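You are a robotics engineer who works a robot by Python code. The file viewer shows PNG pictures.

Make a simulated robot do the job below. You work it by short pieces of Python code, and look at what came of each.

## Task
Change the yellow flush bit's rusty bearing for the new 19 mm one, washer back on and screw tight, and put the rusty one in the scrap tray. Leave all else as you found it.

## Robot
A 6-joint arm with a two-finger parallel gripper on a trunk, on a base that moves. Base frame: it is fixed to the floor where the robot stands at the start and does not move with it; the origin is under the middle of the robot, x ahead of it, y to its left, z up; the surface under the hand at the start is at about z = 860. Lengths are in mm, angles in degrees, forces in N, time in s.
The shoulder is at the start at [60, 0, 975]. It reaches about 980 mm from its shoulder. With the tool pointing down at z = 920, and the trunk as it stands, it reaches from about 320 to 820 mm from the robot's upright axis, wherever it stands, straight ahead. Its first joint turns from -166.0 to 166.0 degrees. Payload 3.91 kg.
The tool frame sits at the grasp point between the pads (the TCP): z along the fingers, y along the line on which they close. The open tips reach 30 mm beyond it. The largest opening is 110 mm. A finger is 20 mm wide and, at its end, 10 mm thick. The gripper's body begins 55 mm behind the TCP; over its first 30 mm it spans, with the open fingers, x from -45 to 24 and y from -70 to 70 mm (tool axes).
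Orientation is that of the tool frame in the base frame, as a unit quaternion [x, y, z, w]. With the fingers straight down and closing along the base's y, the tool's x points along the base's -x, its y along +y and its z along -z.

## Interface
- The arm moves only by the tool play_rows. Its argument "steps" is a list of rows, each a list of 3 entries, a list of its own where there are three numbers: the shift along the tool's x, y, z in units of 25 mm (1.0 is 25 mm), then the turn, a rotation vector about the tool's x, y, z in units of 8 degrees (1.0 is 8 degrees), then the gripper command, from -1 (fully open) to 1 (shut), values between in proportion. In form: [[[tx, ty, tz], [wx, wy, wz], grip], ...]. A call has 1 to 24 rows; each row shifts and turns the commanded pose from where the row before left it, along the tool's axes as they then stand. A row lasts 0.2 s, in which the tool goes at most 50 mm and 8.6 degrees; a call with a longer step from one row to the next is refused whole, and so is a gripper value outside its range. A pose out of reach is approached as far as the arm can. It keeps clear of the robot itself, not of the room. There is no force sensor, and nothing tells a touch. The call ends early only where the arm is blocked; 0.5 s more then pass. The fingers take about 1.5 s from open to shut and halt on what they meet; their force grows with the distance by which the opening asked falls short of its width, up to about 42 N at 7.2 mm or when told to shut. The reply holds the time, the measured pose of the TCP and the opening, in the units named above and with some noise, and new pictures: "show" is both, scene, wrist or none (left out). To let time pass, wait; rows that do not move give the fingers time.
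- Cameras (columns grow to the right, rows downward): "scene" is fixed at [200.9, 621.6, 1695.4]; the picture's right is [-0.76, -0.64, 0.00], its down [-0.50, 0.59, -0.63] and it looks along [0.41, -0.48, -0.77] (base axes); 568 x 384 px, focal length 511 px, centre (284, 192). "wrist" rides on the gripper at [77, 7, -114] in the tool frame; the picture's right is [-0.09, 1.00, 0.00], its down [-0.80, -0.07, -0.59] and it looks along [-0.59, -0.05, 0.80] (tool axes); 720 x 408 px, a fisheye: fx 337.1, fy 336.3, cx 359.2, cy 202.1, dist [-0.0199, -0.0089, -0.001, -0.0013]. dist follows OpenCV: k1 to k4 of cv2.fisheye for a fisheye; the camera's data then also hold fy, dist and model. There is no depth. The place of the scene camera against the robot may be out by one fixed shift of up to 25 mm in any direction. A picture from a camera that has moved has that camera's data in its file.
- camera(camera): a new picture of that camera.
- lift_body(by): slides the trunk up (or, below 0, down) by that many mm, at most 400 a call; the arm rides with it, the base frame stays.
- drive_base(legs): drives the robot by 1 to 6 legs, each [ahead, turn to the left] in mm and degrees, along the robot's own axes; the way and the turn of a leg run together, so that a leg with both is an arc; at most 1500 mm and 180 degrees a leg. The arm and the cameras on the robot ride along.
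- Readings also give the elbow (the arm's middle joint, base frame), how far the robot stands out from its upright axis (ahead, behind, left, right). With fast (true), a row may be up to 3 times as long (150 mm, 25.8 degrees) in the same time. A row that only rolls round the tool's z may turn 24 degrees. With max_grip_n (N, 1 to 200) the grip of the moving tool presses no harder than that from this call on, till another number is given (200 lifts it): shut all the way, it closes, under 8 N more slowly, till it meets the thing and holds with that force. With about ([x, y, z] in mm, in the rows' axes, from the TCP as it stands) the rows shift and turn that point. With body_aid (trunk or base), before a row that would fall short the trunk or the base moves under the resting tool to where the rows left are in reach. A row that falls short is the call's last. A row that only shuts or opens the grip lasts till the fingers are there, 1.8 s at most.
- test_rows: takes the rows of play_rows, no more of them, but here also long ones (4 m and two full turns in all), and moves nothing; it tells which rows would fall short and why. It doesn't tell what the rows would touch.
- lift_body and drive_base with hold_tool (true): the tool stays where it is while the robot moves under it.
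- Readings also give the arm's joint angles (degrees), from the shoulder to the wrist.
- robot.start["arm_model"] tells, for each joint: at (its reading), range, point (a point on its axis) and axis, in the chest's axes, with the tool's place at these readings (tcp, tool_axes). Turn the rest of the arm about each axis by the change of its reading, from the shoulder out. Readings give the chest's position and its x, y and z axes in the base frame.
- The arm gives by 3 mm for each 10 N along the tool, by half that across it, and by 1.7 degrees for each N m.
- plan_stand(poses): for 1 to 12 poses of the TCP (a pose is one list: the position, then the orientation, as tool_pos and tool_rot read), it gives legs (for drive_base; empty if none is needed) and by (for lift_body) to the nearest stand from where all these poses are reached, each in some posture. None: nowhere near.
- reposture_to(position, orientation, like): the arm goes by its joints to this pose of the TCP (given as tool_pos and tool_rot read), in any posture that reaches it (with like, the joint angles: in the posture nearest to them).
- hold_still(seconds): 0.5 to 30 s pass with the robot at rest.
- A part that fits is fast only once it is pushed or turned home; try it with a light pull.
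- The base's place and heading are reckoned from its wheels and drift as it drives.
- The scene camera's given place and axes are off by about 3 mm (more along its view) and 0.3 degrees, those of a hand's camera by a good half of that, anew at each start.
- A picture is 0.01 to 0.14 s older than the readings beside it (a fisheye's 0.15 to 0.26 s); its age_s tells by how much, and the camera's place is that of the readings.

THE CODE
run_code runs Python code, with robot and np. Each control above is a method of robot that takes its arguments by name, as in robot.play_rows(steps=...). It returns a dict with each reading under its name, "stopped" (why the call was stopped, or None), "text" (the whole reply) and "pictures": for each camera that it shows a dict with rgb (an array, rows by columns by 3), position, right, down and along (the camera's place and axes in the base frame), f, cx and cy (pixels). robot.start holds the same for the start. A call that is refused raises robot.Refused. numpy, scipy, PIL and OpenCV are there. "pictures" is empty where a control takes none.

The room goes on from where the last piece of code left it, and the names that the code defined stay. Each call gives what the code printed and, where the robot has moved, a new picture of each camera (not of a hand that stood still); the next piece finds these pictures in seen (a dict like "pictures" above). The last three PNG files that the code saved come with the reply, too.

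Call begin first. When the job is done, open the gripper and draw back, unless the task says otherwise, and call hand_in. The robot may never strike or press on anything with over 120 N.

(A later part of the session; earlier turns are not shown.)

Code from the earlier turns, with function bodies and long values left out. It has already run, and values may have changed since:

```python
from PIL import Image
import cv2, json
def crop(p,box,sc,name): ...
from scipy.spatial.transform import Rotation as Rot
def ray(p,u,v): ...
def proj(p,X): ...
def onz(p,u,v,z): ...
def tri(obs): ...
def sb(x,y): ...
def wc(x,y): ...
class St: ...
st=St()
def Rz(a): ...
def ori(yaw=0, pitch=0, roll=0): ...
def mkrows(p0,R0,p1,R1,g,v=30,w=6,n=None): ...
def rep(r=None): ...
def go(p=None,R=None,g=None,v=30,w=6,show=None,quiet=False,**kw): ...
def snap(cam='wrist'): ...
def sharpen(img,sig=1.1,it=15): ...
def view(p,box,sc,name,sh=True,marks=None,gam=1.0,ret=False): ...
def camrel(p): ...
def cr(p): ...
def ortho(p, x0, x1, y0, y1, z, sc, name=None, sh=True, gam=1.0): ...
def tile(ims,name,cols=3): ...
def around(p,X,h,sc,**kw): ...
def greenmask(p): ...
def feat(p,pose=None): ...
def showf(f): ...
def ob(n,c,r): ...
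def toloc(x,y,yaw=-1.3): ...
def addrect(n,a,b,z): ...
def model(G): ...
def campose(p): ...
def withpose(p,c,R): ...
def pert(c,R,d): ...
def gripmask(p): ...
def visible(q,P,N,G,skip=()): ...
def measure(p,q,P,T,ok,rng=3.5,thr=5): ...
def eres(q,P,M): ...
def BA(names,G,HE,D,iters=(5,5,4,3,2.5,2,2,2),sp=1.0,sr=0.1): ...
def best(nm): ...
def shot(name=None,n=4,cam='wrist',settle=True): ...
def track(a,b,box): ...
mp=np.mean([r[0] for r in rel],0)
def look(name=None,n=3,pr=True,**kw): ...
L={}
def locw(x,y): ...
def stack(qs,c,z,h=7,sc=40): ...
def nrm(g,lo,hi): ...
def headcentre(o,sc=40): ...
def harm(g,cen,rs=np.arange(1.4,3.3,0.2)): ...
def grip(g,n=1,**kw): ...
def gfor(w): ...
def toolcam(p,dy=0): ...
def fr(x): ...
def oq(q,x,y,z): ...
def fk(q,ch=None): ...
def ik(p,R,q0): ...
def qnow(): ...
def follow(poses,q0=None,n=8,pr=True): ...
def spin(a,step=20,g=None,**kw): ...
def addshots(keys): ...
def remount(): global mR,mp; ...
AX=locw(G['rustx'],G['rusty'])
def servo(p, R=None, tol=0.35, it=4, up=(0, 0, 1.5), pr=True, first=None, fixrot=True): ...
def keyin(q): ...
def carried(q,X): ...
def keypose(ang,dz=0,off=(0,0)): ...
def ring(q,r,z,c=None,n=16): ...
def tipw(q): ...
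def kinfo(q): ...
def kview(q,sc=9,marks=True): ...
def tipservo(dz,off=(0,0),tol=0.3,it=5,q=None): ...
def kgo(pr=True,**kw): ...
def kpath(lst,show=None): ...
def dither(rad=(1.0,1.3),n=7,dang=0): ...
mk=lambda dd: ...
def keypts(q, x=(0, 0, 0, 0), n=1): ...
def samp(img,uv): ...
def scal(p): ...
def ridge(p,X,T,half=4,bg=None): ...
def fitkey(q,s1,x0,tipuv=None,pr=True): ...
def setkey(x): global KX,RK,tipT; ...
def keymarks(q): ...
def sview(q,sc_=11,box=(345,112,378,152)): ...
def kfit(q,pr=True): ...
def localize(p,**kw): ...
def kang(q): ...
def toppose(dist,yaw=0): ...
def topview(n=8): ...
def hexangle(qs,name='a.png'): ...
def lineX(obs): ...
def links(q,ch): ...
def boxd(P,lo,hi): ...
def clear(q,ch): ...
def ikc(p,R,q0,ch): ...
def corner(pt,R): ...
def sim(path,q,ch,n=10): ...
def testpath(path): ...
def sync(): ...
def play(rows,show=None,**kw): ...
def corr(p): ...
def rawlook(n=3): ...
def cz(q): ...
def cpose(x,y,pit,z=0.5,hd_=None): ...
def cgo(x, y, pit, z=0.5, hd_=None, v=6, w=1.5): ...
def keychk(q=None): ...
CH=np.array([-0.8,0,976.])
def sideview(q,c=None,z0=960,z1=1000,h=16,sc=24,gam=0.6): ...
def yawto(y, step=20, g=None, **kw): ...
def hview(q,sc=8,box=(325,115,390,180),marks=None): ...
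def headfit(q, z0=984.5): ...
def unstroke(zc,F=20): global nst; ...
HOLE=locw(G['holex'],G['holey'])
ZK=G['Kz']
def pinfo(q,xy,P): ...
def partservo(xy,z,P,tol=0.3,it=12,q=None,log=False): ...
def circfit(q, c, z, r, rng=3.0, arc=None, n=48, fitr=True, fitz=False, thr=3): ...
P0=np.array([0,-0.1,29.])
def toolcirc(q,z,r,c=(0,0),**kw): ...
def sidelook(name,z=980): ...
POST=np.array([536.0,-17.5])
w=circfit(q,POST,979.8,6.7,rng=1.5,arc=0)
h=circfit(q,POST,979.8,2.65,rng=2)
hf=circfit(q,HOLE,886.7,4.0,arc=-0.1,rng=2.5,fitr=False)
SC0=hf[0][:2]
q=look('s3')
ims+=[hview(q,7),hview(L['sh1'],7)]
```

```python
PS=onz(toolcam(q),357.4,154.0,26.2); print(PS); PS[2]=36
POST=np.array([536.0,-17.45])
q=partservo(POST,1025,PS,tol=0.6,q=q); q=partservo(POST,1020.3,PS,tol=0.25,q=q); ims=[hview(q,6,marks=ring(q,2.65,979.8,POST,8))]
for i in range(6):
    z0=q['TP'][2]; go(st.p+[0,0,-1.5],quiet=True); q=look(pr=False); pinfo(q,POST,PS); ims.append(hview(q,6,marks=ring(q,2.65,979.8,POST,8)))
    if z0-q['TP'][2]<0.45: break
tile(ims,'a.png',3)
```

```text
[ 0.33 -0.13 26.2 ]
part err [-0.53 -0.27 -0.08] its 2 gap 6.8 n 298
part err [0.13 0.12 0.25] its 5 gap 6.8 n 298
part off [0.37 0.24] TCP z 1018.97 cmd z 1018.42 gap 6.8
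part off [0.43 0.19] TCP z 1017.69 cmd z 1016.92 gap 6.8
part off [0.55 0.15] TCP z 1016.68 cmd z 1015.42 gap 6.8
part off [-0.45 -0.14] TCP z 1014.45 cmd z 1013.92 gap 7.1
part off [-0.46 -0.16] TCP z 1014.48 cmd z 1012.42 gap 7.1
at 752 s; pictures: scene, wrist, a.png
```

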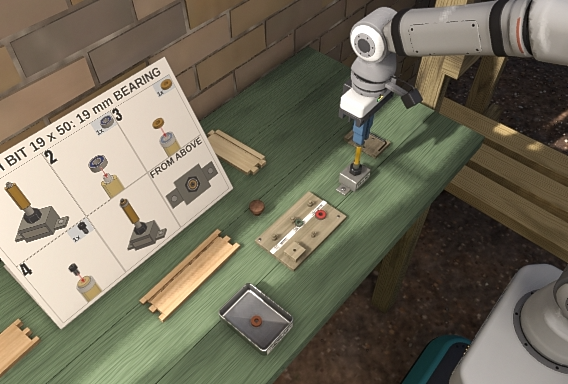

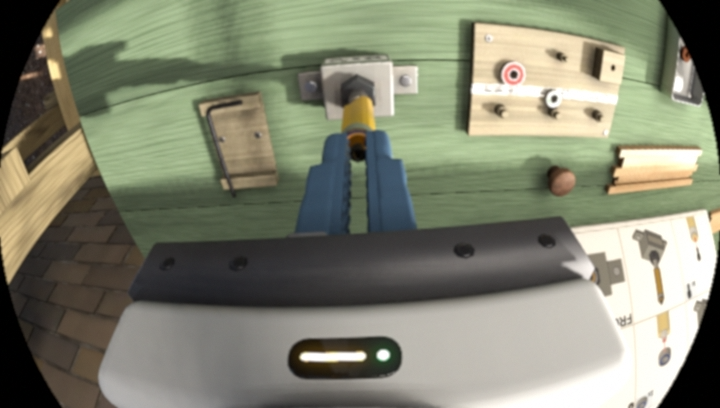

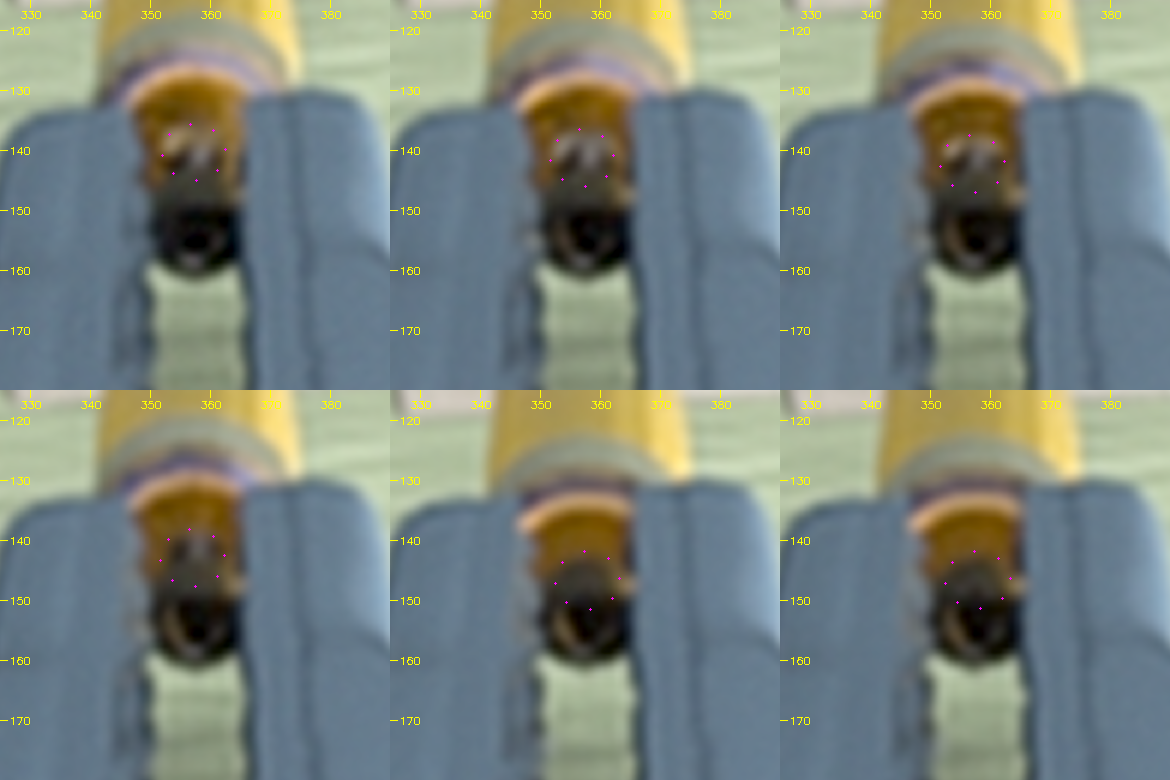

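```python
go(st.p+[-0.3,0,2.2],quiet=True); go(st.p+[0,0,-1.9],quiet=True); q=look(pr=False); pinfo(q,POST,PS)
yawto(-168,step=10); q=look(pr=False); pinfo(q,POST,PS); z0=q['TP'][2]; ims=[hview(q,7)]
go(st.p+[0,0,3.3],v=1.7,quiet=True); q=look(pr=False); pinfo(q,POST,PS); ims.append(hview(q,7))
go(st.p+[0,0,-3.3],v=1.7,quiet=True); q=look(pr=False); pinfo(q,POST,PS)
tile(ims,'a.png',2)
```

```text
part off [-0.5  -0.15] TCP z 1014.45 cmd z 1012.72 gap 7.1
part off [0.27 0.26] TCP z 1014.47 cmd z 1012.72 gap 7.1
part off [0.32 0.03] TCP z 1014.1 cmd z 1016.02 gap 7.1
part off [0.3  0.04] TCP z 1014.08 cmd z 1012.72 gap 7.1
at 760 s; pictures: scene, wrist, a.png
```

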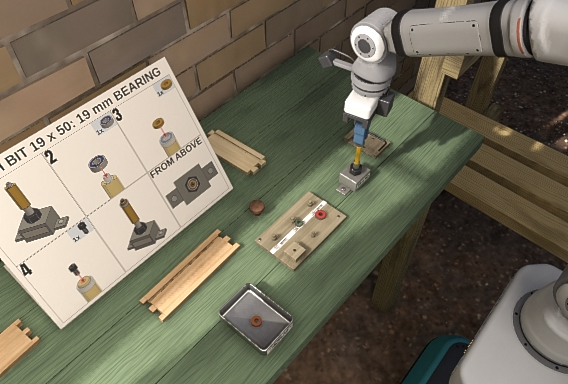

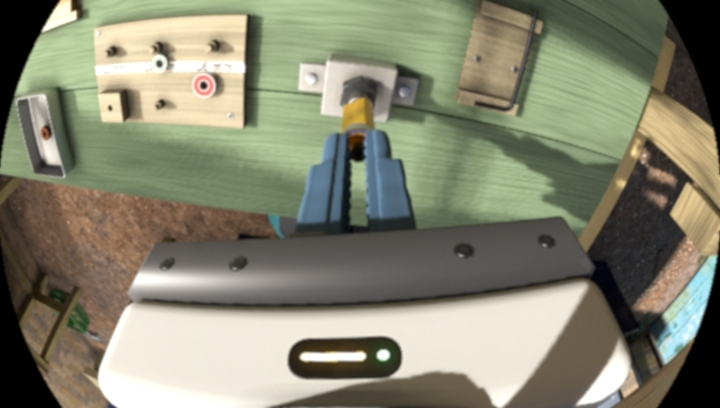

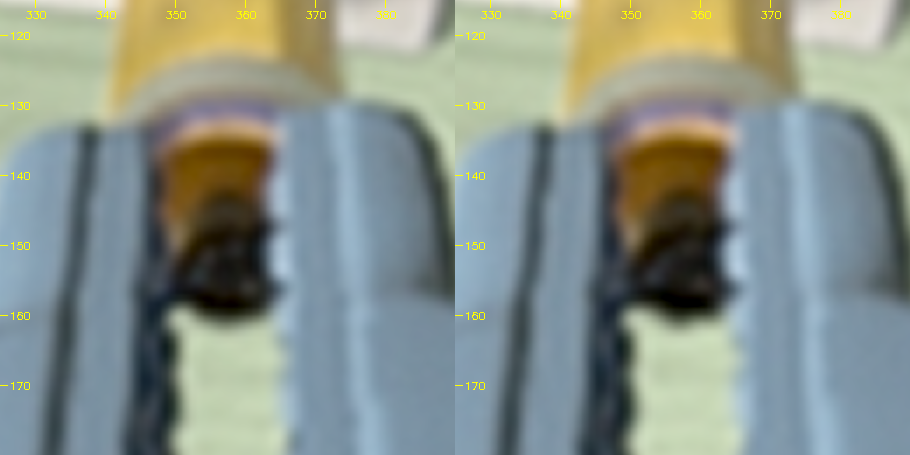

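```python
turned=168
def lag(q): return (q['TR']*q['cR'].inv()).as_rotvec(degrees=True)[2].round(2)
def instroke(zc,F=20,stops=(0,-168),step=15):
    global turned
    grip(gfor(16)); go([st.p[0],st.p[1],zc+2],quiet=True); yawto(163); q=look(pr=False); 
    q=partservo(POST,zc,np.array([0,-0.1,28]),tol=0.6,q=q,it=5)
    grip(1,max_grip_n=F); q=look(pr=False); out=['163: z %.2f lag %.2f gap %.1f'%(q['TP'][2],lag(q),q['gap'])]; y0=163
    for y in stops:
        yawto(y,step=step); q=look(pr=False); turned+=y0-y; y0=y; out.append('%d: z %.2f lag %.2f'%(y,q['TP'][2],lag(q)))
    print(turned,' | '.join(out)); return q
ims=[]
for zc in (1013.3,1012.7,1012.3):
    q=instroke(zc); ims.append(hview(q,6))
grip(gfor(16)); yawto(0); q=look(); ims.append(hview(q,6,marks=ring(q,4,984.5,POST)))
tile(ims,'a.png',2)
```

```text
part err [-0.2  -0.21 -0.11] its 3 gap 16.4 n 263
499 163: z 1013.05 lag 0.04 gap 7.1 | 0: z 1012.27 lag -0.10 | -168: z 1012.00 lag -0.04
part err [-0.09  0.23  0.19] its 1 gap 16.3 n 264
830 163: z 1013.16 lag 0.13 gap 7.3 | 0: z 1012.40 lag -0.30 | -168: z 1012.29 lag -0.00
part err [-0.38  0.39 -0.48] its 2 gap 16.0 n 262
1161 163: z 1012.19 lag 0.05 gap 7.1 | 0: z 1010.94 lag -0.02 | -168: z 1011.16 lag -0.17
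true-cmd [ 1.32 -0.86 -0.47] [0.08 0.1  0.09] read-cmd [ 1.18  0.18 -1.23] n 298 gap 15.9
at 812 s; pictures: scene, wrist, a.png
```

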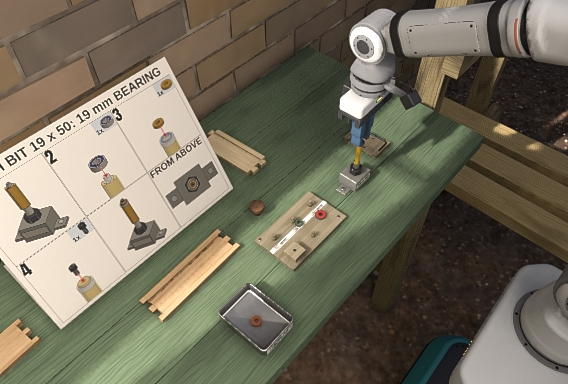

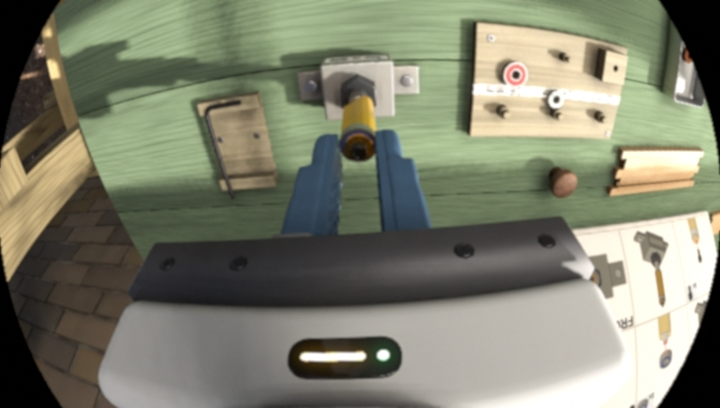

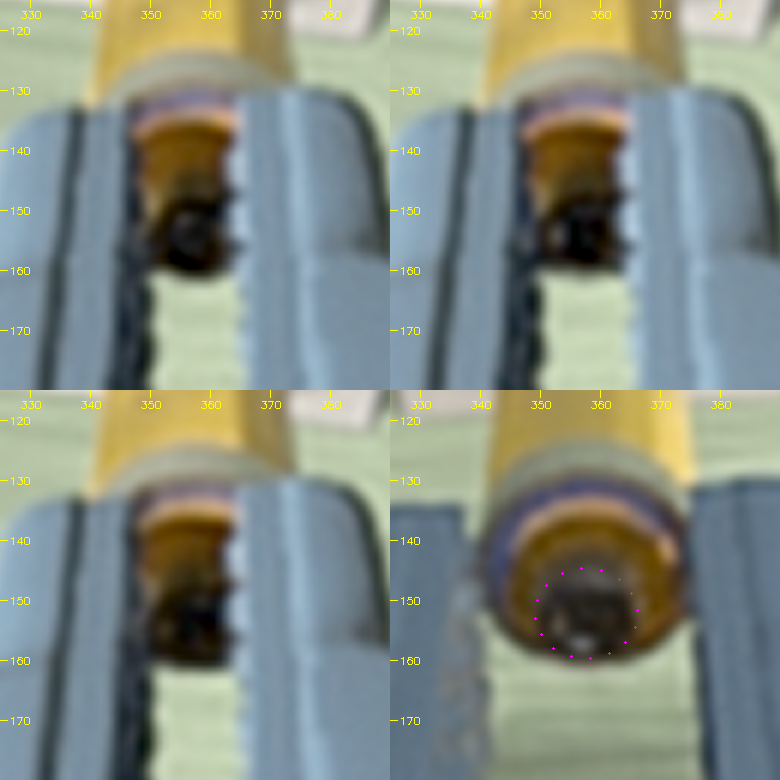

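```python
ims=[]
q=instroke(1012.2,F=200,stops=(80,0,-85,-168)); ims.append(hview(q,6))
q=instroke(1011.9,F=200,stops=(120,80,40,0,-40,-80,-125,-168),step=10); ims.append(hview(q,6))
grip(gfor(16)); yawto(0); q=look(); ims.append(hview(q,6,marks=ring(q,4,984.5,POST)))
tile(ims,'a.png',3)
```

```text
part err [-0.49 -0.11 -0.27] its 2 gap 15.9 n 263
1492 163: z 1011.58 lag 0.05 gap 7.2 | 80: z 1011.36 lag 0.10 | 0: z 1010.92 lag 0.04 | -85: z 1011.55 lag -0.11 | -168: z 1011.10 lag -0.07
part err [ 0.18  0.29 -0.05] its 1 gap 15.8 n 262
1823 163: z 1011.78 lag -0.21 gap 6.7 | 120: z 1011.51 lag -0.06 | 80: z 1011.83 lag 0.10 | 40: z 1011.70 lag -0.17 | 0: z 1011.11 lag -0.23 | -40: z 1011.25 lag -0.20 | -80: z 1010.52 lag -0.15 | -125: z 1011.45 lag 0.25 | -168: z 1011.78 lag -0.01
true-cmd [ 1.04 -0.16  0.58] [ 0.03 -0.12  0.07] read-cmd [ 0.77 -0.88  1.44] n 298 gap 15.9
at 856 s; pictures: scene, wrist, a.png
```

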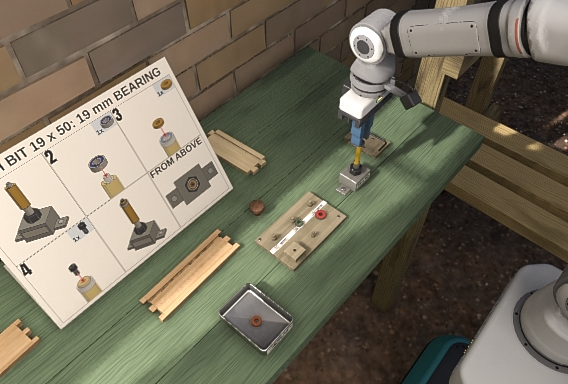

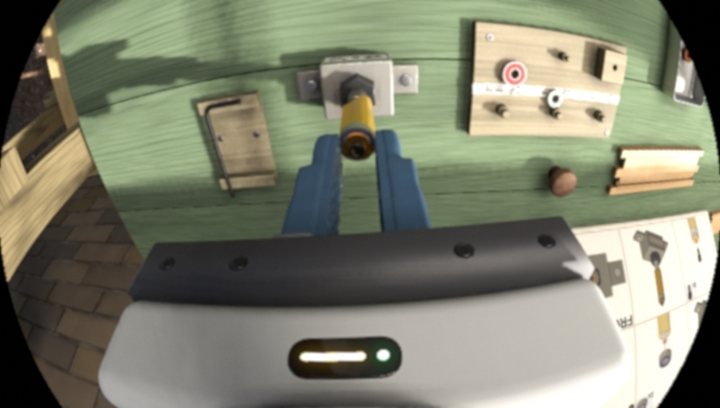

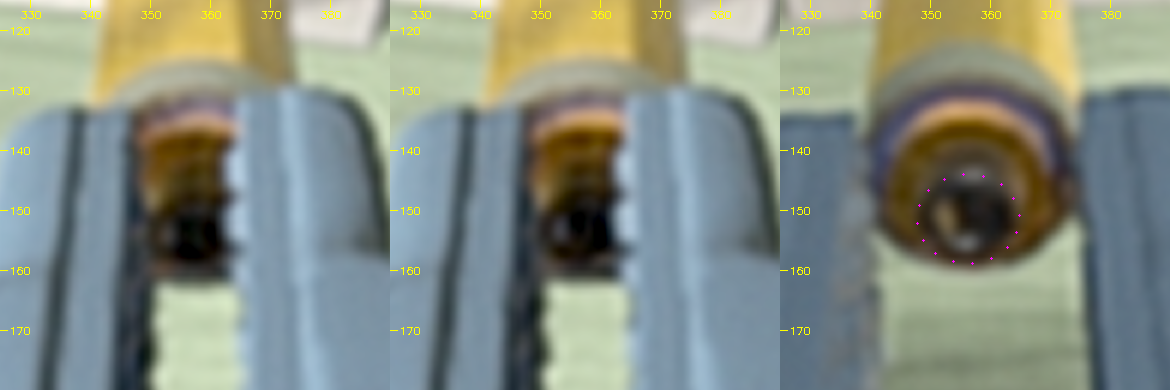

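```python
go(st.p+[0,0,30],v=10,quiet=True)
Image.fromarray(sidelook('side2')).save('b.png')
def headcentre(o,sc=40):
    ch=(o[...,0]-o[...,2])/(o.mean(2)+5); m=(cv2.GaussianBlur(ch,(0,0),3)<0.45).astype(np.uint8)
    yy,xx=np.indices(m.shape); m&=(np.hypot(yy-m.shape[0]/2,xx-m.shape[1]/2)<5.5*sc).astype(np.uint8)
    n,lab,stt,cen=cv2.connectedComponentsWithStats(m); i=lab[o.shape[0]//2,o.shape[1]//2]
    return cen[i],np.sqrt(stt[i,4]/np.pi)/sc
qs2=topview(); hexangle(qs2)
```

```text
true-cmd [ 0.7  -2.31 -1.93] [-0.17  0.03 -0.09] read-cmd [ 1.45 -2.11 -0.75] n 147 gap 109.8
cam [ 448.63 -112.97  979.25]
head 536.1578859053649 -17.149717227080895 3.7257076247927072
r,mean,amp,dark angle 1.6 22.8 0.13 10.0
r,mean,amp,dark angle 1.8 22.6 0.34 15.4
r,mean,amp,dark angle 2.0 22.9 0.54 17.6
r,mean,amp,dark angle 2.2 24.5 0.57 17.8
r,mean,amp,dark angle 2.4 27.8 0.38 17.0
r,mean,amp,dark angle 2.6 32.8 0.04 57.5
r,mean,amp,dark angle 2.8 38.4 0.17 44.8
at 880 s; pictures: scene, wrist, b.png, a.png
```

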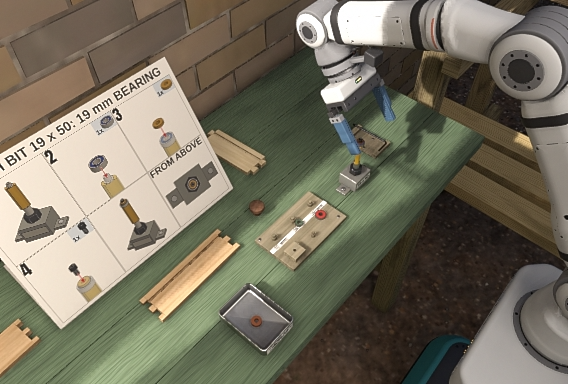

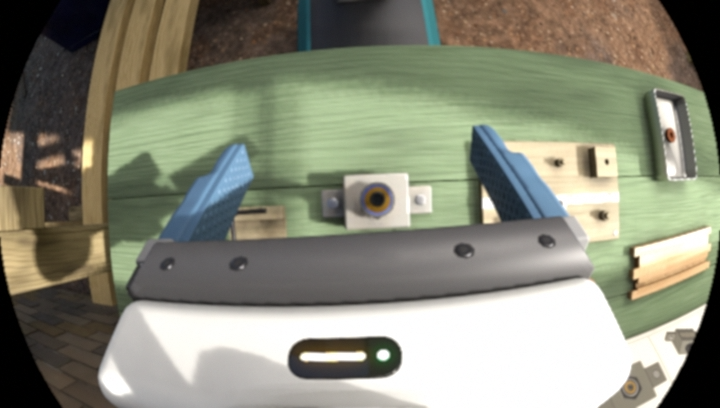

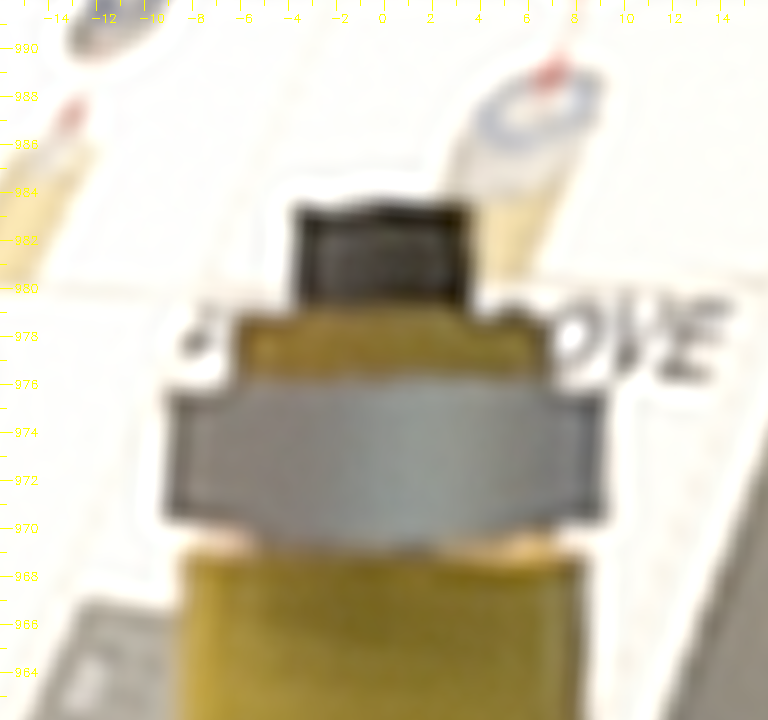

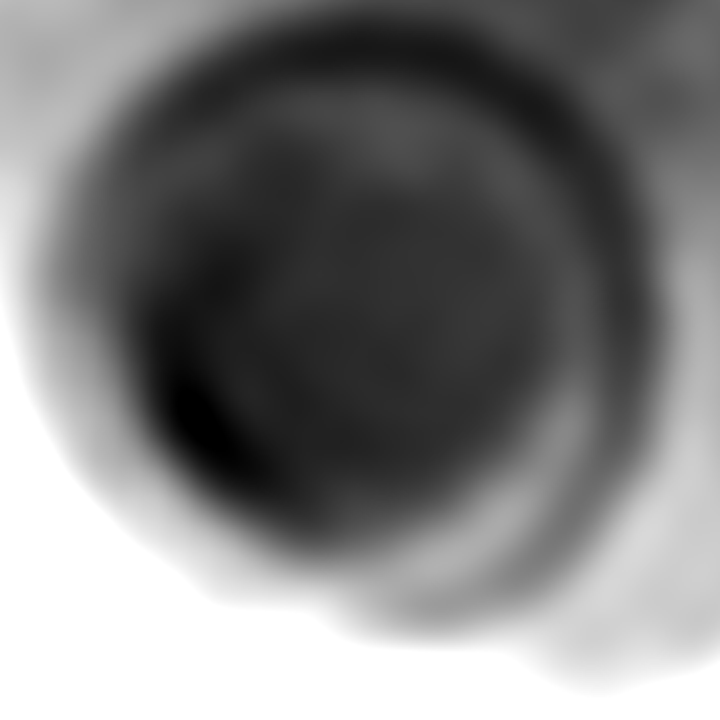

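```python
go([AX[0],AX[1],1050],ori(0),quiet=True,w=8,g=gfor(16)); grip(gfor(16)); go([AX[0],AX[1],1022],quiet=True)
yawto(20); q=partservo(POST,1015,np.array([0,-0.1,28]),tol=0.6); q=partservo(POST,1011.5,np.array([0,-0.1,28]),tol=0.5,q=q)
q=look(); grip(1,max_grip_n=200); q=look()
for y in (17,14,11,5,-10): yawto(y,step=3); q=look()
grip(gfor(16)); q=look(); go(st.p+[0,0,35],v=10,quiet=True); yawto(0)
qs3=topview(); hexangle(qs3)
```

```text
part err [-0.4  -0.07 -0.04] its 2 gap 16.2 n 297
part err [-0.46 -0.12 -0.23] its 2 gap 16.2 n 297
true-cmd [ 0.24 -1.31  0.83] [0.11 0.17 0.02] read-cmd [-0.56 -1.35  0.71] n 297 gap 16.2
true-cmd [ 0.22 -1.14  0.61] [0.15 0.18 0.02] read-cmd [-0.56 -1.15  0.51] n 300 gap 6.6
true-cmd [ 0.55 -1.18  0.51] [0.18 0.3  0.29] read-cmd [-0.56 -1.15  0.51] n 299 gap 6.6
true-cmd [ 0.64 -1.25  0.4 ] [0.25 0.33 0.31] read-cmd [-0.46 -1.15  0.51] n 298 gap 6.6
true-cmd [ 0.52 -1.24  0.5 ] [0.07 0.15 0.09] read-cmd [-0.56 -1.05  0.51] n 299 gap 6.6
true-cmd [ 0.72 -1.3   0.29] [0.18 0.45 0.27] read-cmd [-0.36 -1.05  0.51] n 296 gap 6.6
true-cmd [ 0.59 -1.26  0.43] [0.27 0.19 0.02] read-cmd [-0.46 -0.95  0.51] n 273 gap 6.7
true-cmd [ 1.6  -1.92  0.08] [0.22 0.25 0.02] read-cmd [ 1.94 -0.85  0.61] n 265 gap 15.9
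head 536.0356354488979 -17.252262489580403 3.7401237727787047
r,mean,amp,dark angle 1.6 22.5 0.39 0.1
r,mean,amp,dark angle 1.8 22.1 0.15 57.4
r,mean,amp,dark angle 2.0 22.7 0.16 39.6
r,mean,amp,dark angle 2.2 24.9 0.21 31.9
r,mean,amp,dark angle 2.4 29.0 0.39 22.2
r,mean,amp,dark angle 2.6 34.6 0.62 20.7
r,mean,amp,dark angle 2.8 39.9 0.8 23.3
at 914 s; pictures: scene, wrist, a.png
```

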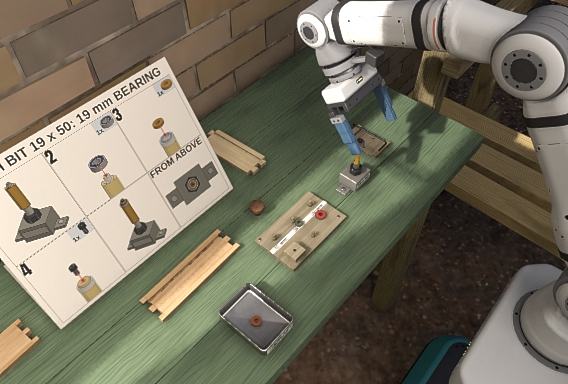

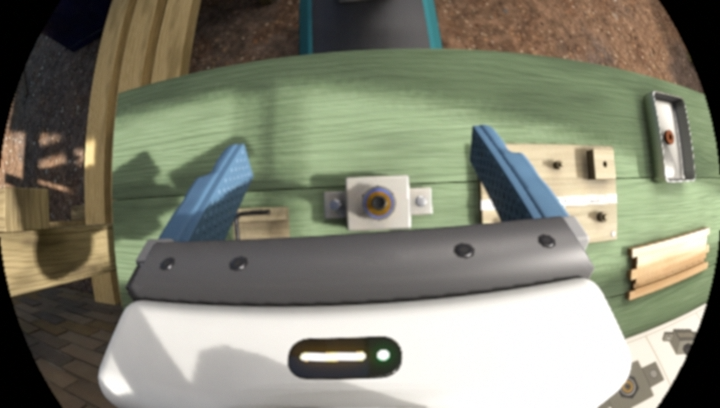

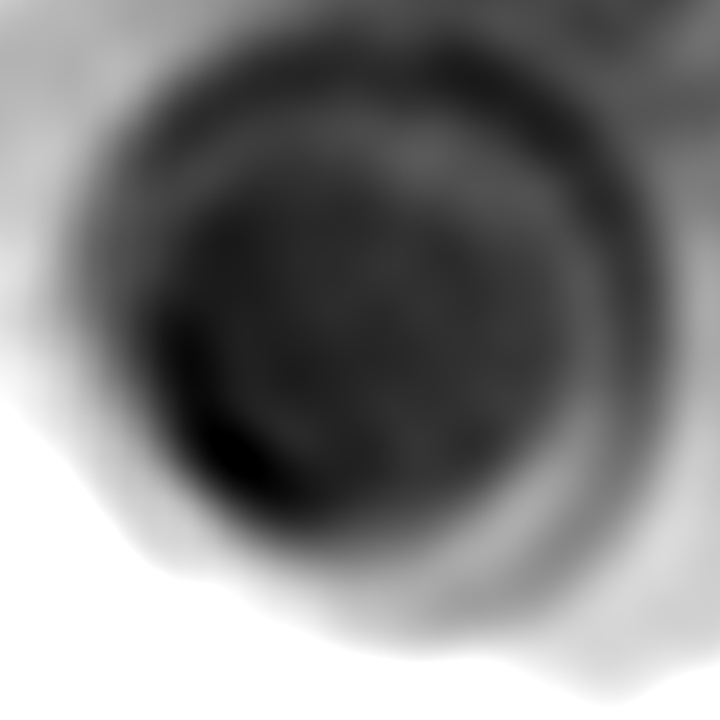

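```python
go([540,-80,1050],ori(0),quiet=True,w=8,g=gfor(60)); go([560,-135,945],quiet=True); q=look('kr2'); i1=ortho(q,525,640,-165,-100,873,7,'ret')
KB2=np.array([537.6,-147.3,873.0]); Rg2=ori(0,0,30); LEV2=25
pg=KB2+[LEV2,0,0]-Rg2.apply([0,0,26.3]); zt=Rg2.apply([0,0,1])
go(pg-35*zt,Rg2,g=gfor(40),quiet=True); q2=look('kr3'); i2=ortho(q2,525,640,-165,-100,873,7,'ret'); tile([i1,i2],'a.png',2)
def keyline(q,B,a,b,half=8):
    tl=np.arange(14,80,6.); ts=np.arange(12,30,4.)
    ml=ridge(q,B-tl[:,None]*a,a,half); ms=ridge(q,B+ts[:,None]*b,b,half)
    return np.array([onz(q,*m[:2],B[2]) for m in ml]),np.array([onz(q,*m[:2],B[2]) for m in ms])
for qq in (q,q2):
    l,s_=keyline(qq,KB2,np.array([-1.,0,0]),np.array([0,1.,0])); print(l[:,1],s_[:,0])
```

```text
true-cmd [ 0.46 -3.59  0.62] [-0.18  0.26  0.31] read-cmd [ 1.2 -2.7  0.5] n 162 gap 59.8
true-cmd [ 0.36 -1.84  1.09] [0.13 0.07 0.34] read-cmd [ 0.3  -0.75  1.41] n 209 gap 39.6
[-147.8  -147.65 -147.82 -147.19 -147.64 -147.64 -147.64 -147.74 -147.76 -149.16 -147.88] [537.26 537.28 537.28 537.25 537.12]
[-148.49 -148.4  -148.45 -147.93 -148.21 -148.07 -148.09 -148.08 -148.12 -149.15 -148.79] [536.16 536.3  536.   535.95 535.74]
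at 919 s; pictures: scene, wrist, a.png
```

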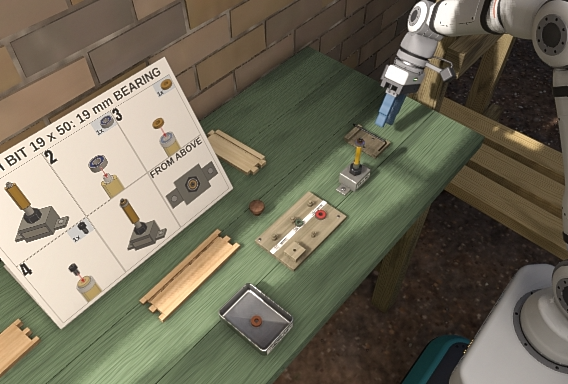

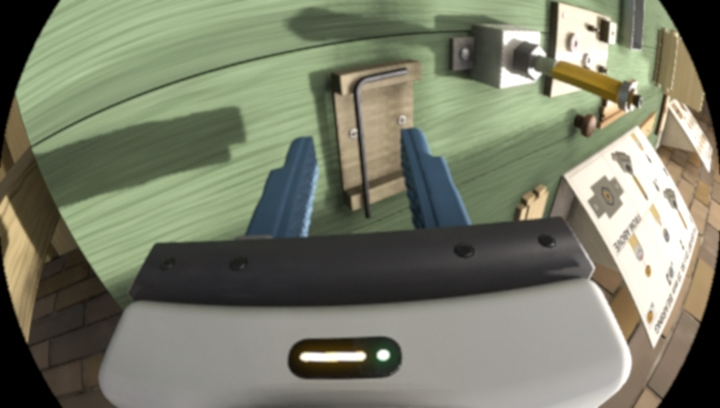

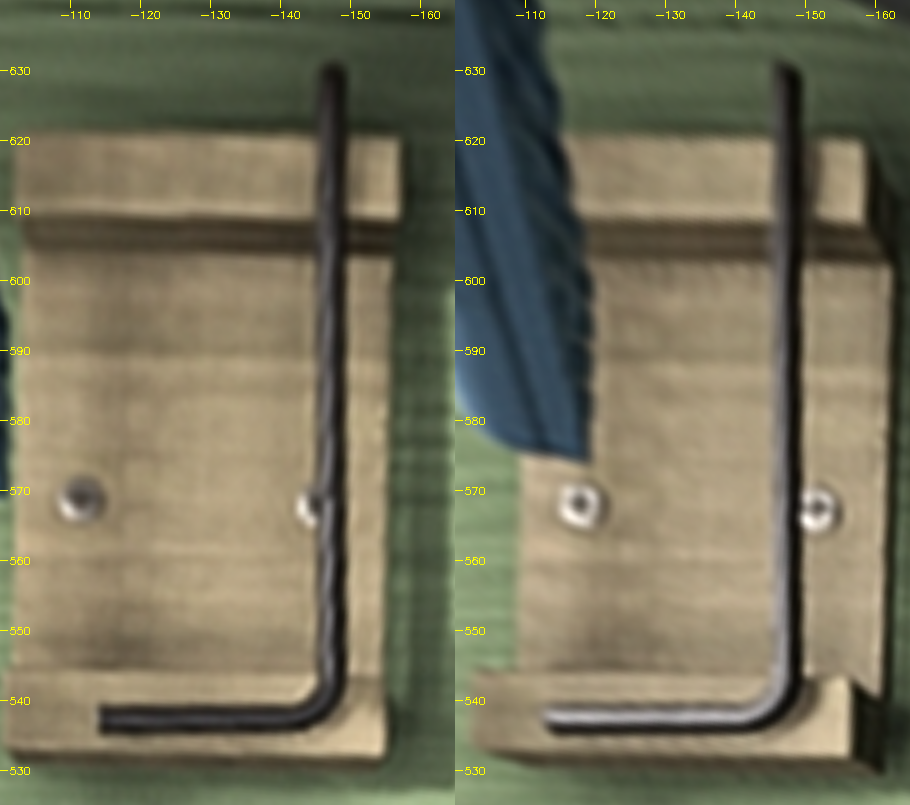

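```python
KB2=np.array([537.3,-147.2,873.0]); GP2=KB2+[LEV2,0,0]
def keyin(q): print('key in tool',q['TR'].inv().apply(GP2-q['TP']),'true-cmd',q['TP']-q['cp'])
grip(gfor(10)); pg=GP2-Rg2.apply([0,0,25.5])
go(pg-10*zt-(q2['TP']-q2['cp']),quiet=True); q=servo(pg-10*zt,Rg2,tol=0.5,it=3); keyin(q)
go(st.p+6*zt,v=3,quiet=True); q=look(pr=False); keyin(q)
grip(gfor(7)); 
for i in range(3):
    k=q['TR'].inv().apply(GP2-q['TP'])
    go(st.p+st.R.apply([0,k[1]*0.7,1.4]),quiet=True); q=look(pr=False); keyin(q)
    k2=q['TR'].inv().apply(GP2-q['TP'])
    if k[2]-k2[2]<0.5 or k2[2]<25.8: break
view(q,(290,40,450,235),4,'a.png',gam=0.7)
```

```text
servo err [-0.24 -0.31 -0.06] rot [ 0.13  0.18 -0.12] its 2 n 184 gap 9.7
key in tool [-0.29  0.22 35.61] true-cmd [ 1.03 -1.87 -0.38]
key in tool [-1.07 -0.04 29.71] true-cmd [ 0.22 -1.68 -0.15]
key in tool [-0.56  0.32 28.64] true-cmd [ 0.75 -2.15 -0.04]
key in tool [-0.36 -0.7  27.93] true-cmd [ 0.92 -1.8   0.97]
key in tool [-0.85 -0.51 26.27] true-cmd [ 0.43 -1.39  0.9 ]
at 931 s; pictures: scene, wrist, a.png
```

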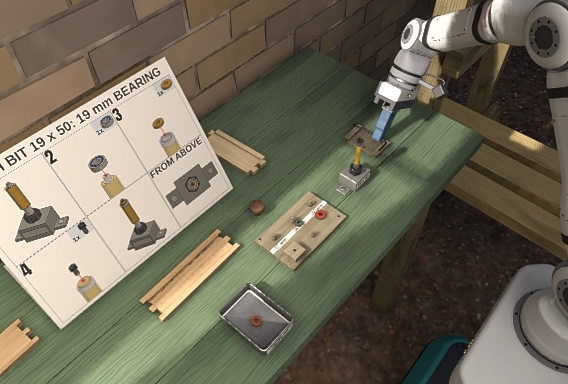

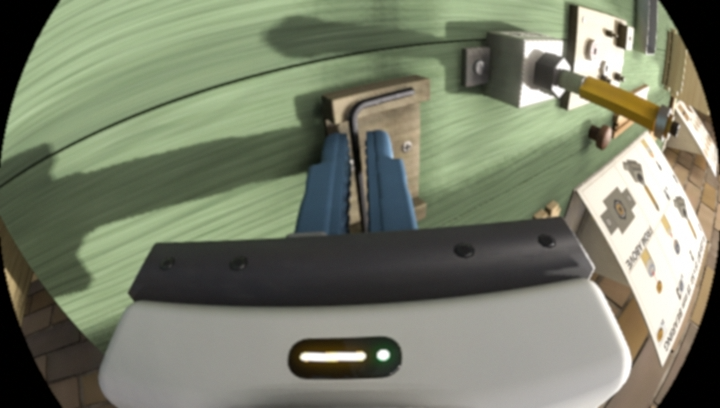

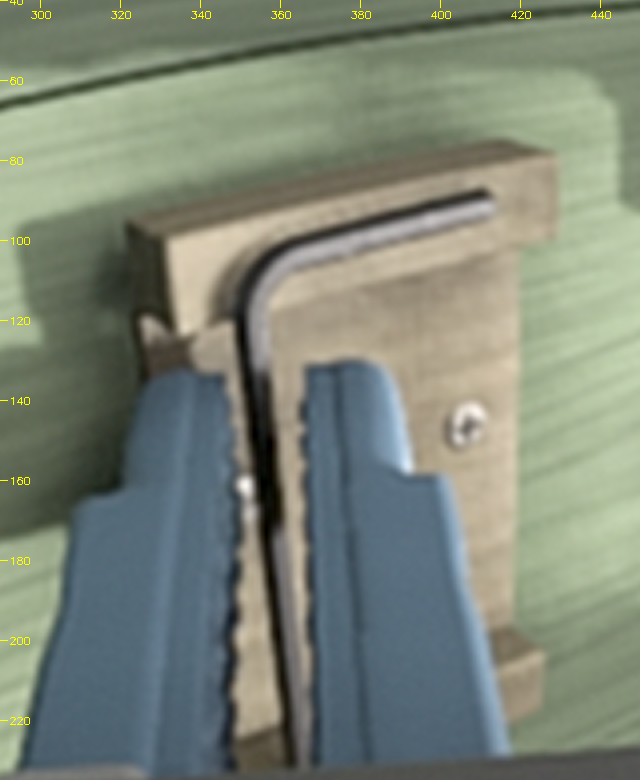

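```python
go(st.p+st.R.apply([0,-0.4,1.2]),quiet=True); q=look(pr=False); keyin(q)
grip(1,max_grip_n=15); q=look('kg0'); keyin(q)
class Key: pass
K=Key(); Ri=q['TR'].inv(); K.B=Ri.apply(KB2-q['TP']); K.B[1]=-0.1; K.a=Ri.apply([-1,0,0]); K.b=Ri.apply([0,1,0]); SL=33.8
def kmarks(q,tl=range(8,93,6)):
    X=np.array([K.B-t*K.a for t in tl]+[K.B+t*K.b for t in range(8,33,5)]+[K.B+SL*K.b]); return proj(q,q['TP']+q['TR'].apply(X))
i1=view(q,(320,60,440,235),5,None,gam=0.7,ret=True,marks=kmarks(q))
go(st.p+[0,0,6],v=3,quiet=True); go(st.p+[0,0,25],v=8,quiet=True); q=look('kg1')
tile([i1,view(q,(320,60,440,235),5,None,gam=0.7,ret=True,marks=kmarks(q))],'a.png',2)
def kpose(ang,xyz,tilt=None):
    # key frame: x toward the bend (world angle ang), short arm straight down, tip at xyz
    Rk=Rot.from_matrix(np.array([K.a,np.cross(-K.b,K.a),-K.b])); R=Rz(ang)*Rk
    return np.array(xyz,float)-R.apply(K.B+SL*K.b),R
ANG1=50-90
p1,R1=kpose(ANG1,[*HOLE,ZK+15]); print(R1.apply([0,0,1]))
path=[([560,-150,1045],st.R),([520,-60,1050],ori(0)),([480,150,1040],ori(-40)),([480,190,1030],ori(-40)),(p1+[0,0,50],R1),(p1,R1)]
follow(path)
```

```text
key in tool [-0.86 -0.04 25.96] true-cmd [ 0.42 -1.89  1.64]
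true-cmd [ 0.39 -2.2   1.44] [ 0.26  0.08 -0.05] read-cmd [ 0.97 -1.29  2.36] n 191 gap 3.8
key in tool [-0.86  0.3  25.95] true-cmd [ 0.39 -2.2   1.44]
true-cmd [ 1.52 -1.79 -0.37] [ 0.29  0.14 -0.06] read-cmd [ 2.37 -0.29  1.66] n 174 gap 3.8
[ 0.56  0.66 -0.5 ]
[ 560 -150 1045] [ 27.  25.  87.  27.  84. -33.] min|j5| 71.0 maxstep 2.0 e 0.0
[ 520  -60 1050] [  7.  10. 102.   0.  67.  -7.] min|j5| 67.0 maxstep 4.0 e 0.0
[ 480  150 1040] [-20.   8. 107.   0.  65.  60.] min|j5| 65.0 maxstep 8.0 e 0.0
[ 480  190 1030] [-24.  11. 105.   0.  64.  64.] min|j5| 64.0 maxstep 1.0 e 0.0
[480. 212. 994.] [ -14.    4.  140. -242.   35.  128.] min|j5| 14.0 maxstep 73.0 e 0.0
[480. 212. 944.] [ -14.   11.  142. -232.   40.  114.] min|j5| 35.0 maxstep 2.0 e 0.0
at 935 s; pictures: scene, wrist, a.png
```

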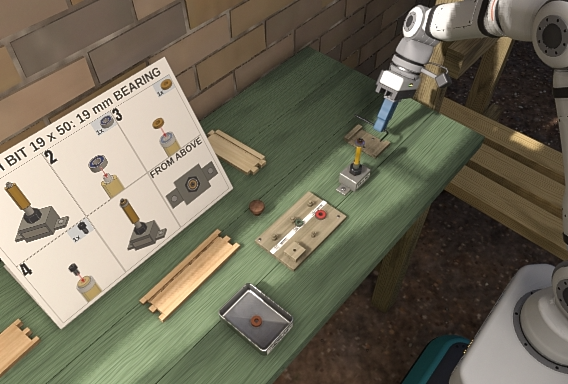

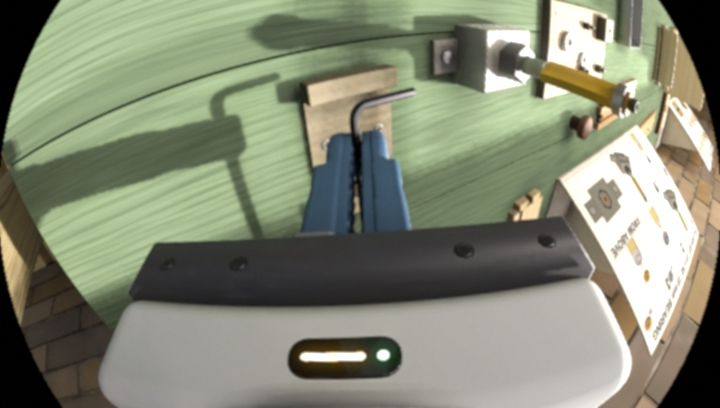

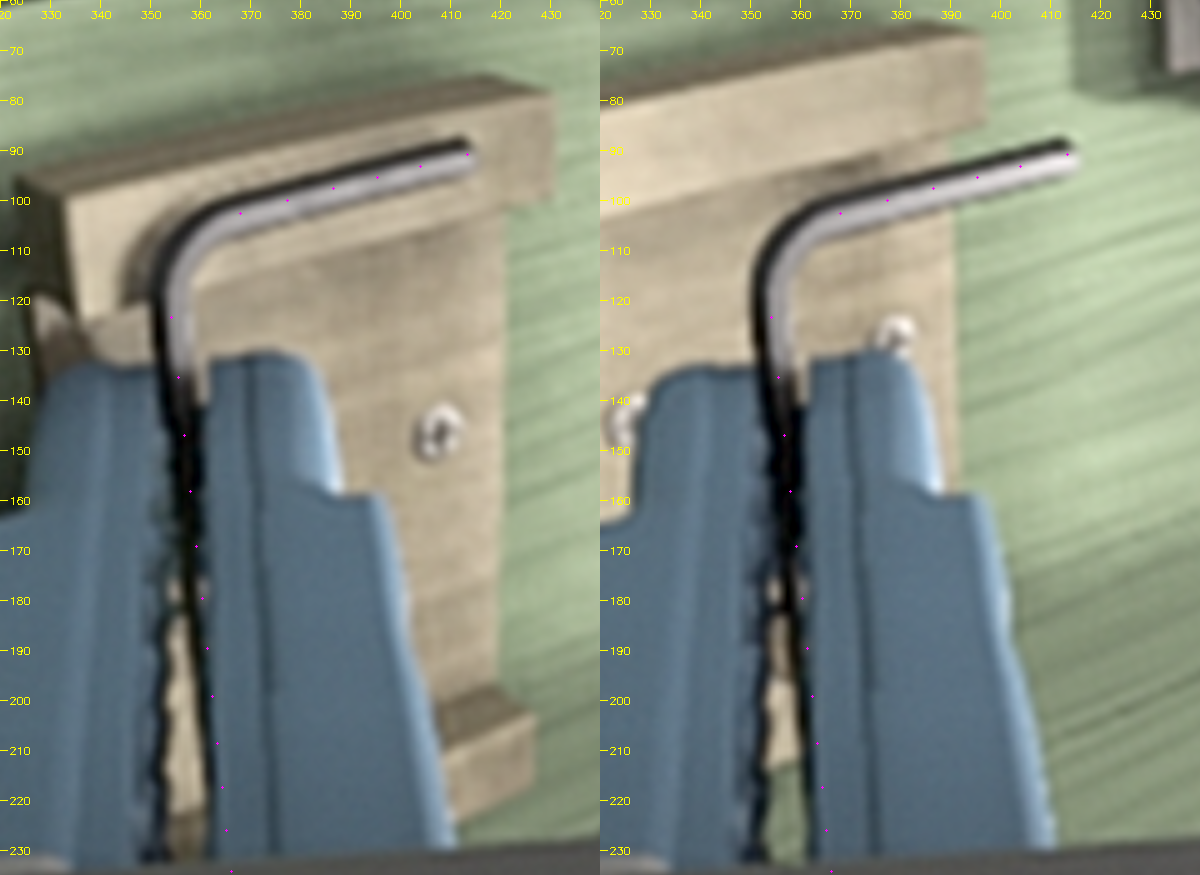

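```python
ANG1=68-90
p1,R1=kpose(ANG1,[*HOLE,ZK+15])
qa_,e=ik(np.array([480,190,1030.]),ori(-40),[-24,11,105,0,64,64]); print(qa_,e)
qb_,e=ik(p1+[0,0,85],R1,[-10,5,130,105,50,130]); print(qb_,e)
qc_,e=ik(p1-[0,0,24],R1,qb_); print(qc_,e,links(qc_,CH)[4:])
def jposes(q0,q1,step=3.0):
    n=int(np.ceil(np.abs(q1-q0).max()/step)); return [fk(q0+(q1-q0)*t) for t in np.linspace(0,1,n+1)[1:]]
JP=jposes(qa_,qb_,3.0)
for p_,R_ in JP[::5]: print(p_.round(),R_.apply([0,0,1]),'cam',(p_+R_.apply(mp)).round(),'tip',(p_+R_.apply(K.B+SL*K.b)).round())
def playposes(ps,v=40,w=7):
    rows=[];p0,R0=st.p,st.R
    for p_,R_ in ps: rows+=mkrows(p0,R0,p_,R_,st.g,v,w); p0,R0=p_,R_
    play(rows); rep()
go([560,-150,1045],v=10,quiet=True); go([520,-60,1050],ori(0),v=10,w=3,quiet=True); go([480,190,1030],ori(-40),v=12,w=3)
```

```text
[-24.31  10.82 104.98   0.    64.2   64.31] 2.2737367544323206e-13
[ -6.02   5.15 130.71  85.61  49.95 143.6 ] 1.3642420526593924e-12
[ -6.02  19.13 135.7  101.38  51.13 119.  ] 1.319335751759354e-10 [[ 415.46   37.55 1022.92]
 [ 438.12   93.66  987.73]
 [ 481.8   201.88  919.87]]
[ 475.  193. 1026.] [-0.02  0.04 -1.  ] cam [ 429.  246. 1143.] tip [477. 232. 985.]
[ 456.  207. 1015.] [-0.09  0.25 -0.96] cam [ 447.  248. 1144.] tip [470. 250. 980.]
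[ 446.  219. 1012.] [-0.1   0.45 -0.89] cam [ 473.  235. 1144.] tip [473. 259. 980.]
[ 446.  227. 1015.] [-0.05  0.62 -0.78] cam [ 499.  205. 1138.] tip [482. 258. 982.]
[ 456.  226. 1021.] [ 0.06  0.74 -0.67] cam [ 517.  161. 1123.] tip [494. 248. 984.]
[ 471.  215. 1027.] [ 0.22  0.8  -0.56] cam [ 520.  110. 1098.] tip [506. 229. 983.]
t 945.7 pos [480.4, 189.9, 1031.6] err [ 0.4 -0.1  1.6] rerr [-0.07  0.15  0.01] gap 3.8 q [-24.4, 10.8, 0.0, 104.6, 0.0, 64.8, 64.2]
at 946 s; pictures: scene, wrist
```

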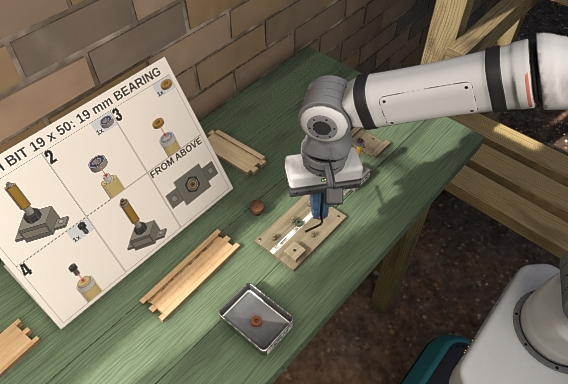

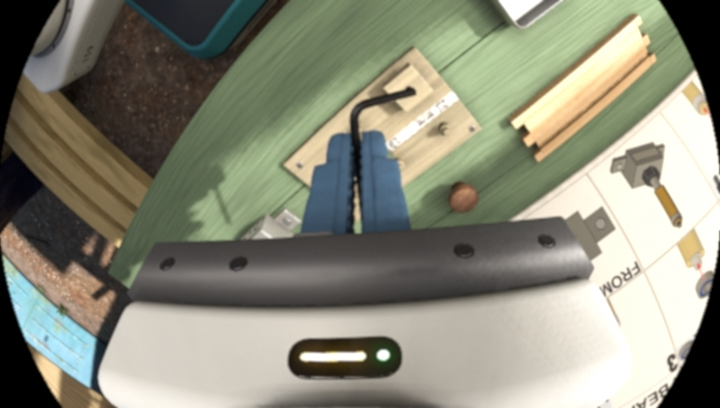

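```python
playposes(JP); go(p1+[0,0,30],R1,v=10,quiet=True); SKIP={'rust','blue'}
q=look(); go(p1-(q['TP']-q['cp']),v=8,quiet=True); q=look('kb0')
def ktip(q): return q['TP']+q['TR'].apply(K.B+SL*K.b)
print(ktip(q)-[*HOLE,ZK])
def bview(q,sc=7): return view(q,(345,60,465,130),sc,None,gam=0.8,ret=True,marks=np.vstack([kmarks(q),ring(q,2.8,ZK,HOLE,12)]))
Image.fromarray(bview(q)).save('a.png')
```

```text
t 952.2 pos [483.6, 201.9, 1031.7] err [1.8  0.02 2.83] rerr [ 0.03 -0.2  -0.04] gap 3.8 q [-5.9, 4.9, 0.0, 130.5, 85.2, 50.0, 144.0]
true-cmd [-0.21 -2.78  1.59] [-0.06 -0.26  0.05] read-cmd [ 1.2  -0.78  2.33] n 97 gap 3.8
true-cmd [-0.03 -3.17  2.59] [-0.11 -0.21  0.02] read-cmd [-0.41 -0.16  2.12] n 103 gap 3.8
[ 0.35 -0.47 16.09]
at 956 s; pictures: scene, wrist, a.png
```

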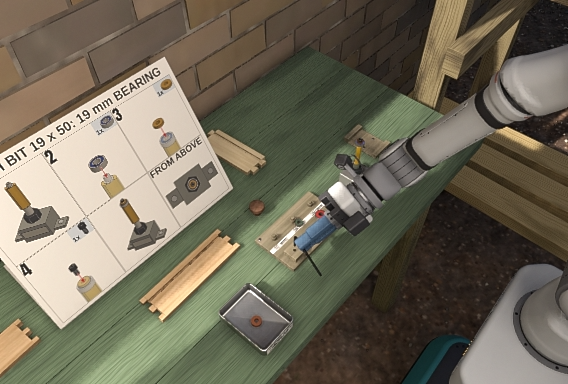

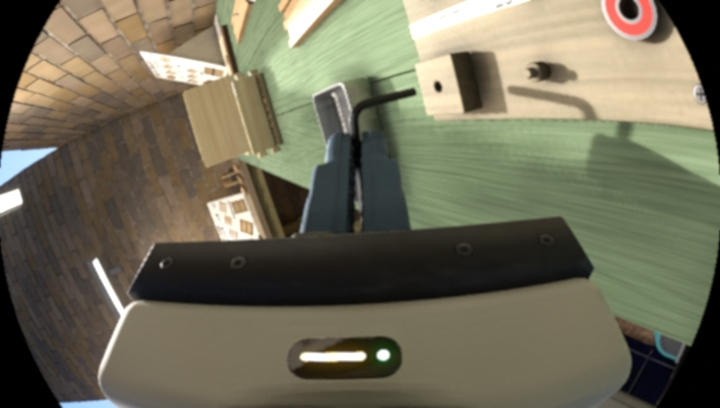

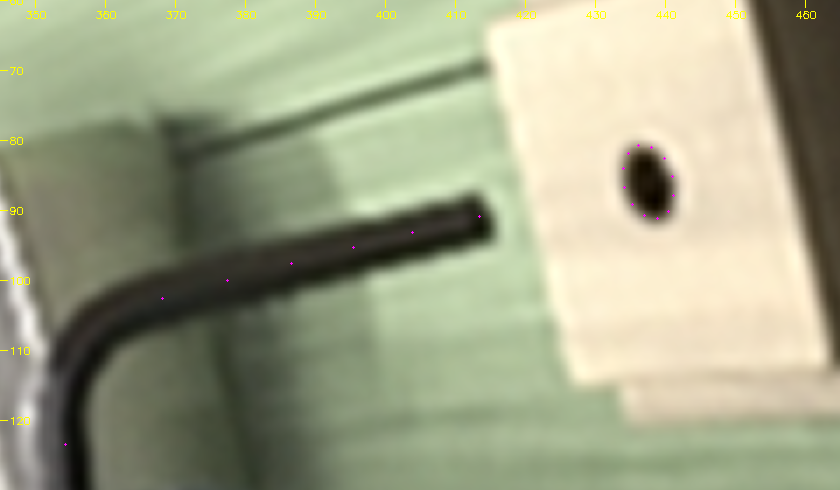

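```python
def ptservo(T,fn,tol=0.3,it=10,q=None):
    q=q or look(pr=False); offs=[]; T=np.array(T,float)
    for i in range(it+1):
        cur=fn(q); e=T-cur; offs.append(cur-st.p)
        if (np.linalg.norm(e[:2])<tol*(1+0.06*i) and abs(e[2])<0.8) or i==it: break
        w=0.6**np.arange(len(offs))[::-1]; tgt=T-(w@np.array(offs))/w.sum()
        if np.linalg.norm(tgt-st.p)<1.2: go(tgt+[0,0,2.3],quiet=True)
        go(tgt,quiet=True,v=6); q=look(pr=False,n=2)
    print('pt err',-e,'its',i,'gap',q['gap'],'n',q['nM']); return q
q=ptservo([*HOLE,ZK+6],ktip,tol=0.8,q=q); q=ptservo([*HOLE,ZK+2],ktip,q=q); ims=[bview(q,5)]; o=ktip(q)[2]-st.p[2]
for i in range(4):
    go(st.p-[0,0,1.4],quiet=True); q=look(pr=False); d=ktip(q)[2]-st.p[2]-o; print(ktip(q)-[*HOLE,ZK],'push',d.round(2)); ims.append(bview(q,5))
    if d>1.0: break
tile(ims,'a.png',2)
```

```text
pt err [-0.6  -0.08 -0.06] its 2 gap 3.5 n 97
pt err [-0.09 -0.08  0.06] its 3 gap 3.5 n 97
[-0.07 -0.07  0.84] push 0.18
[-0.08  1.57 -0.22] push 0.52
[-0.11  1.78 -0.29] push 1.84
at 966 s; pictures: scene, wrist, a.png
```

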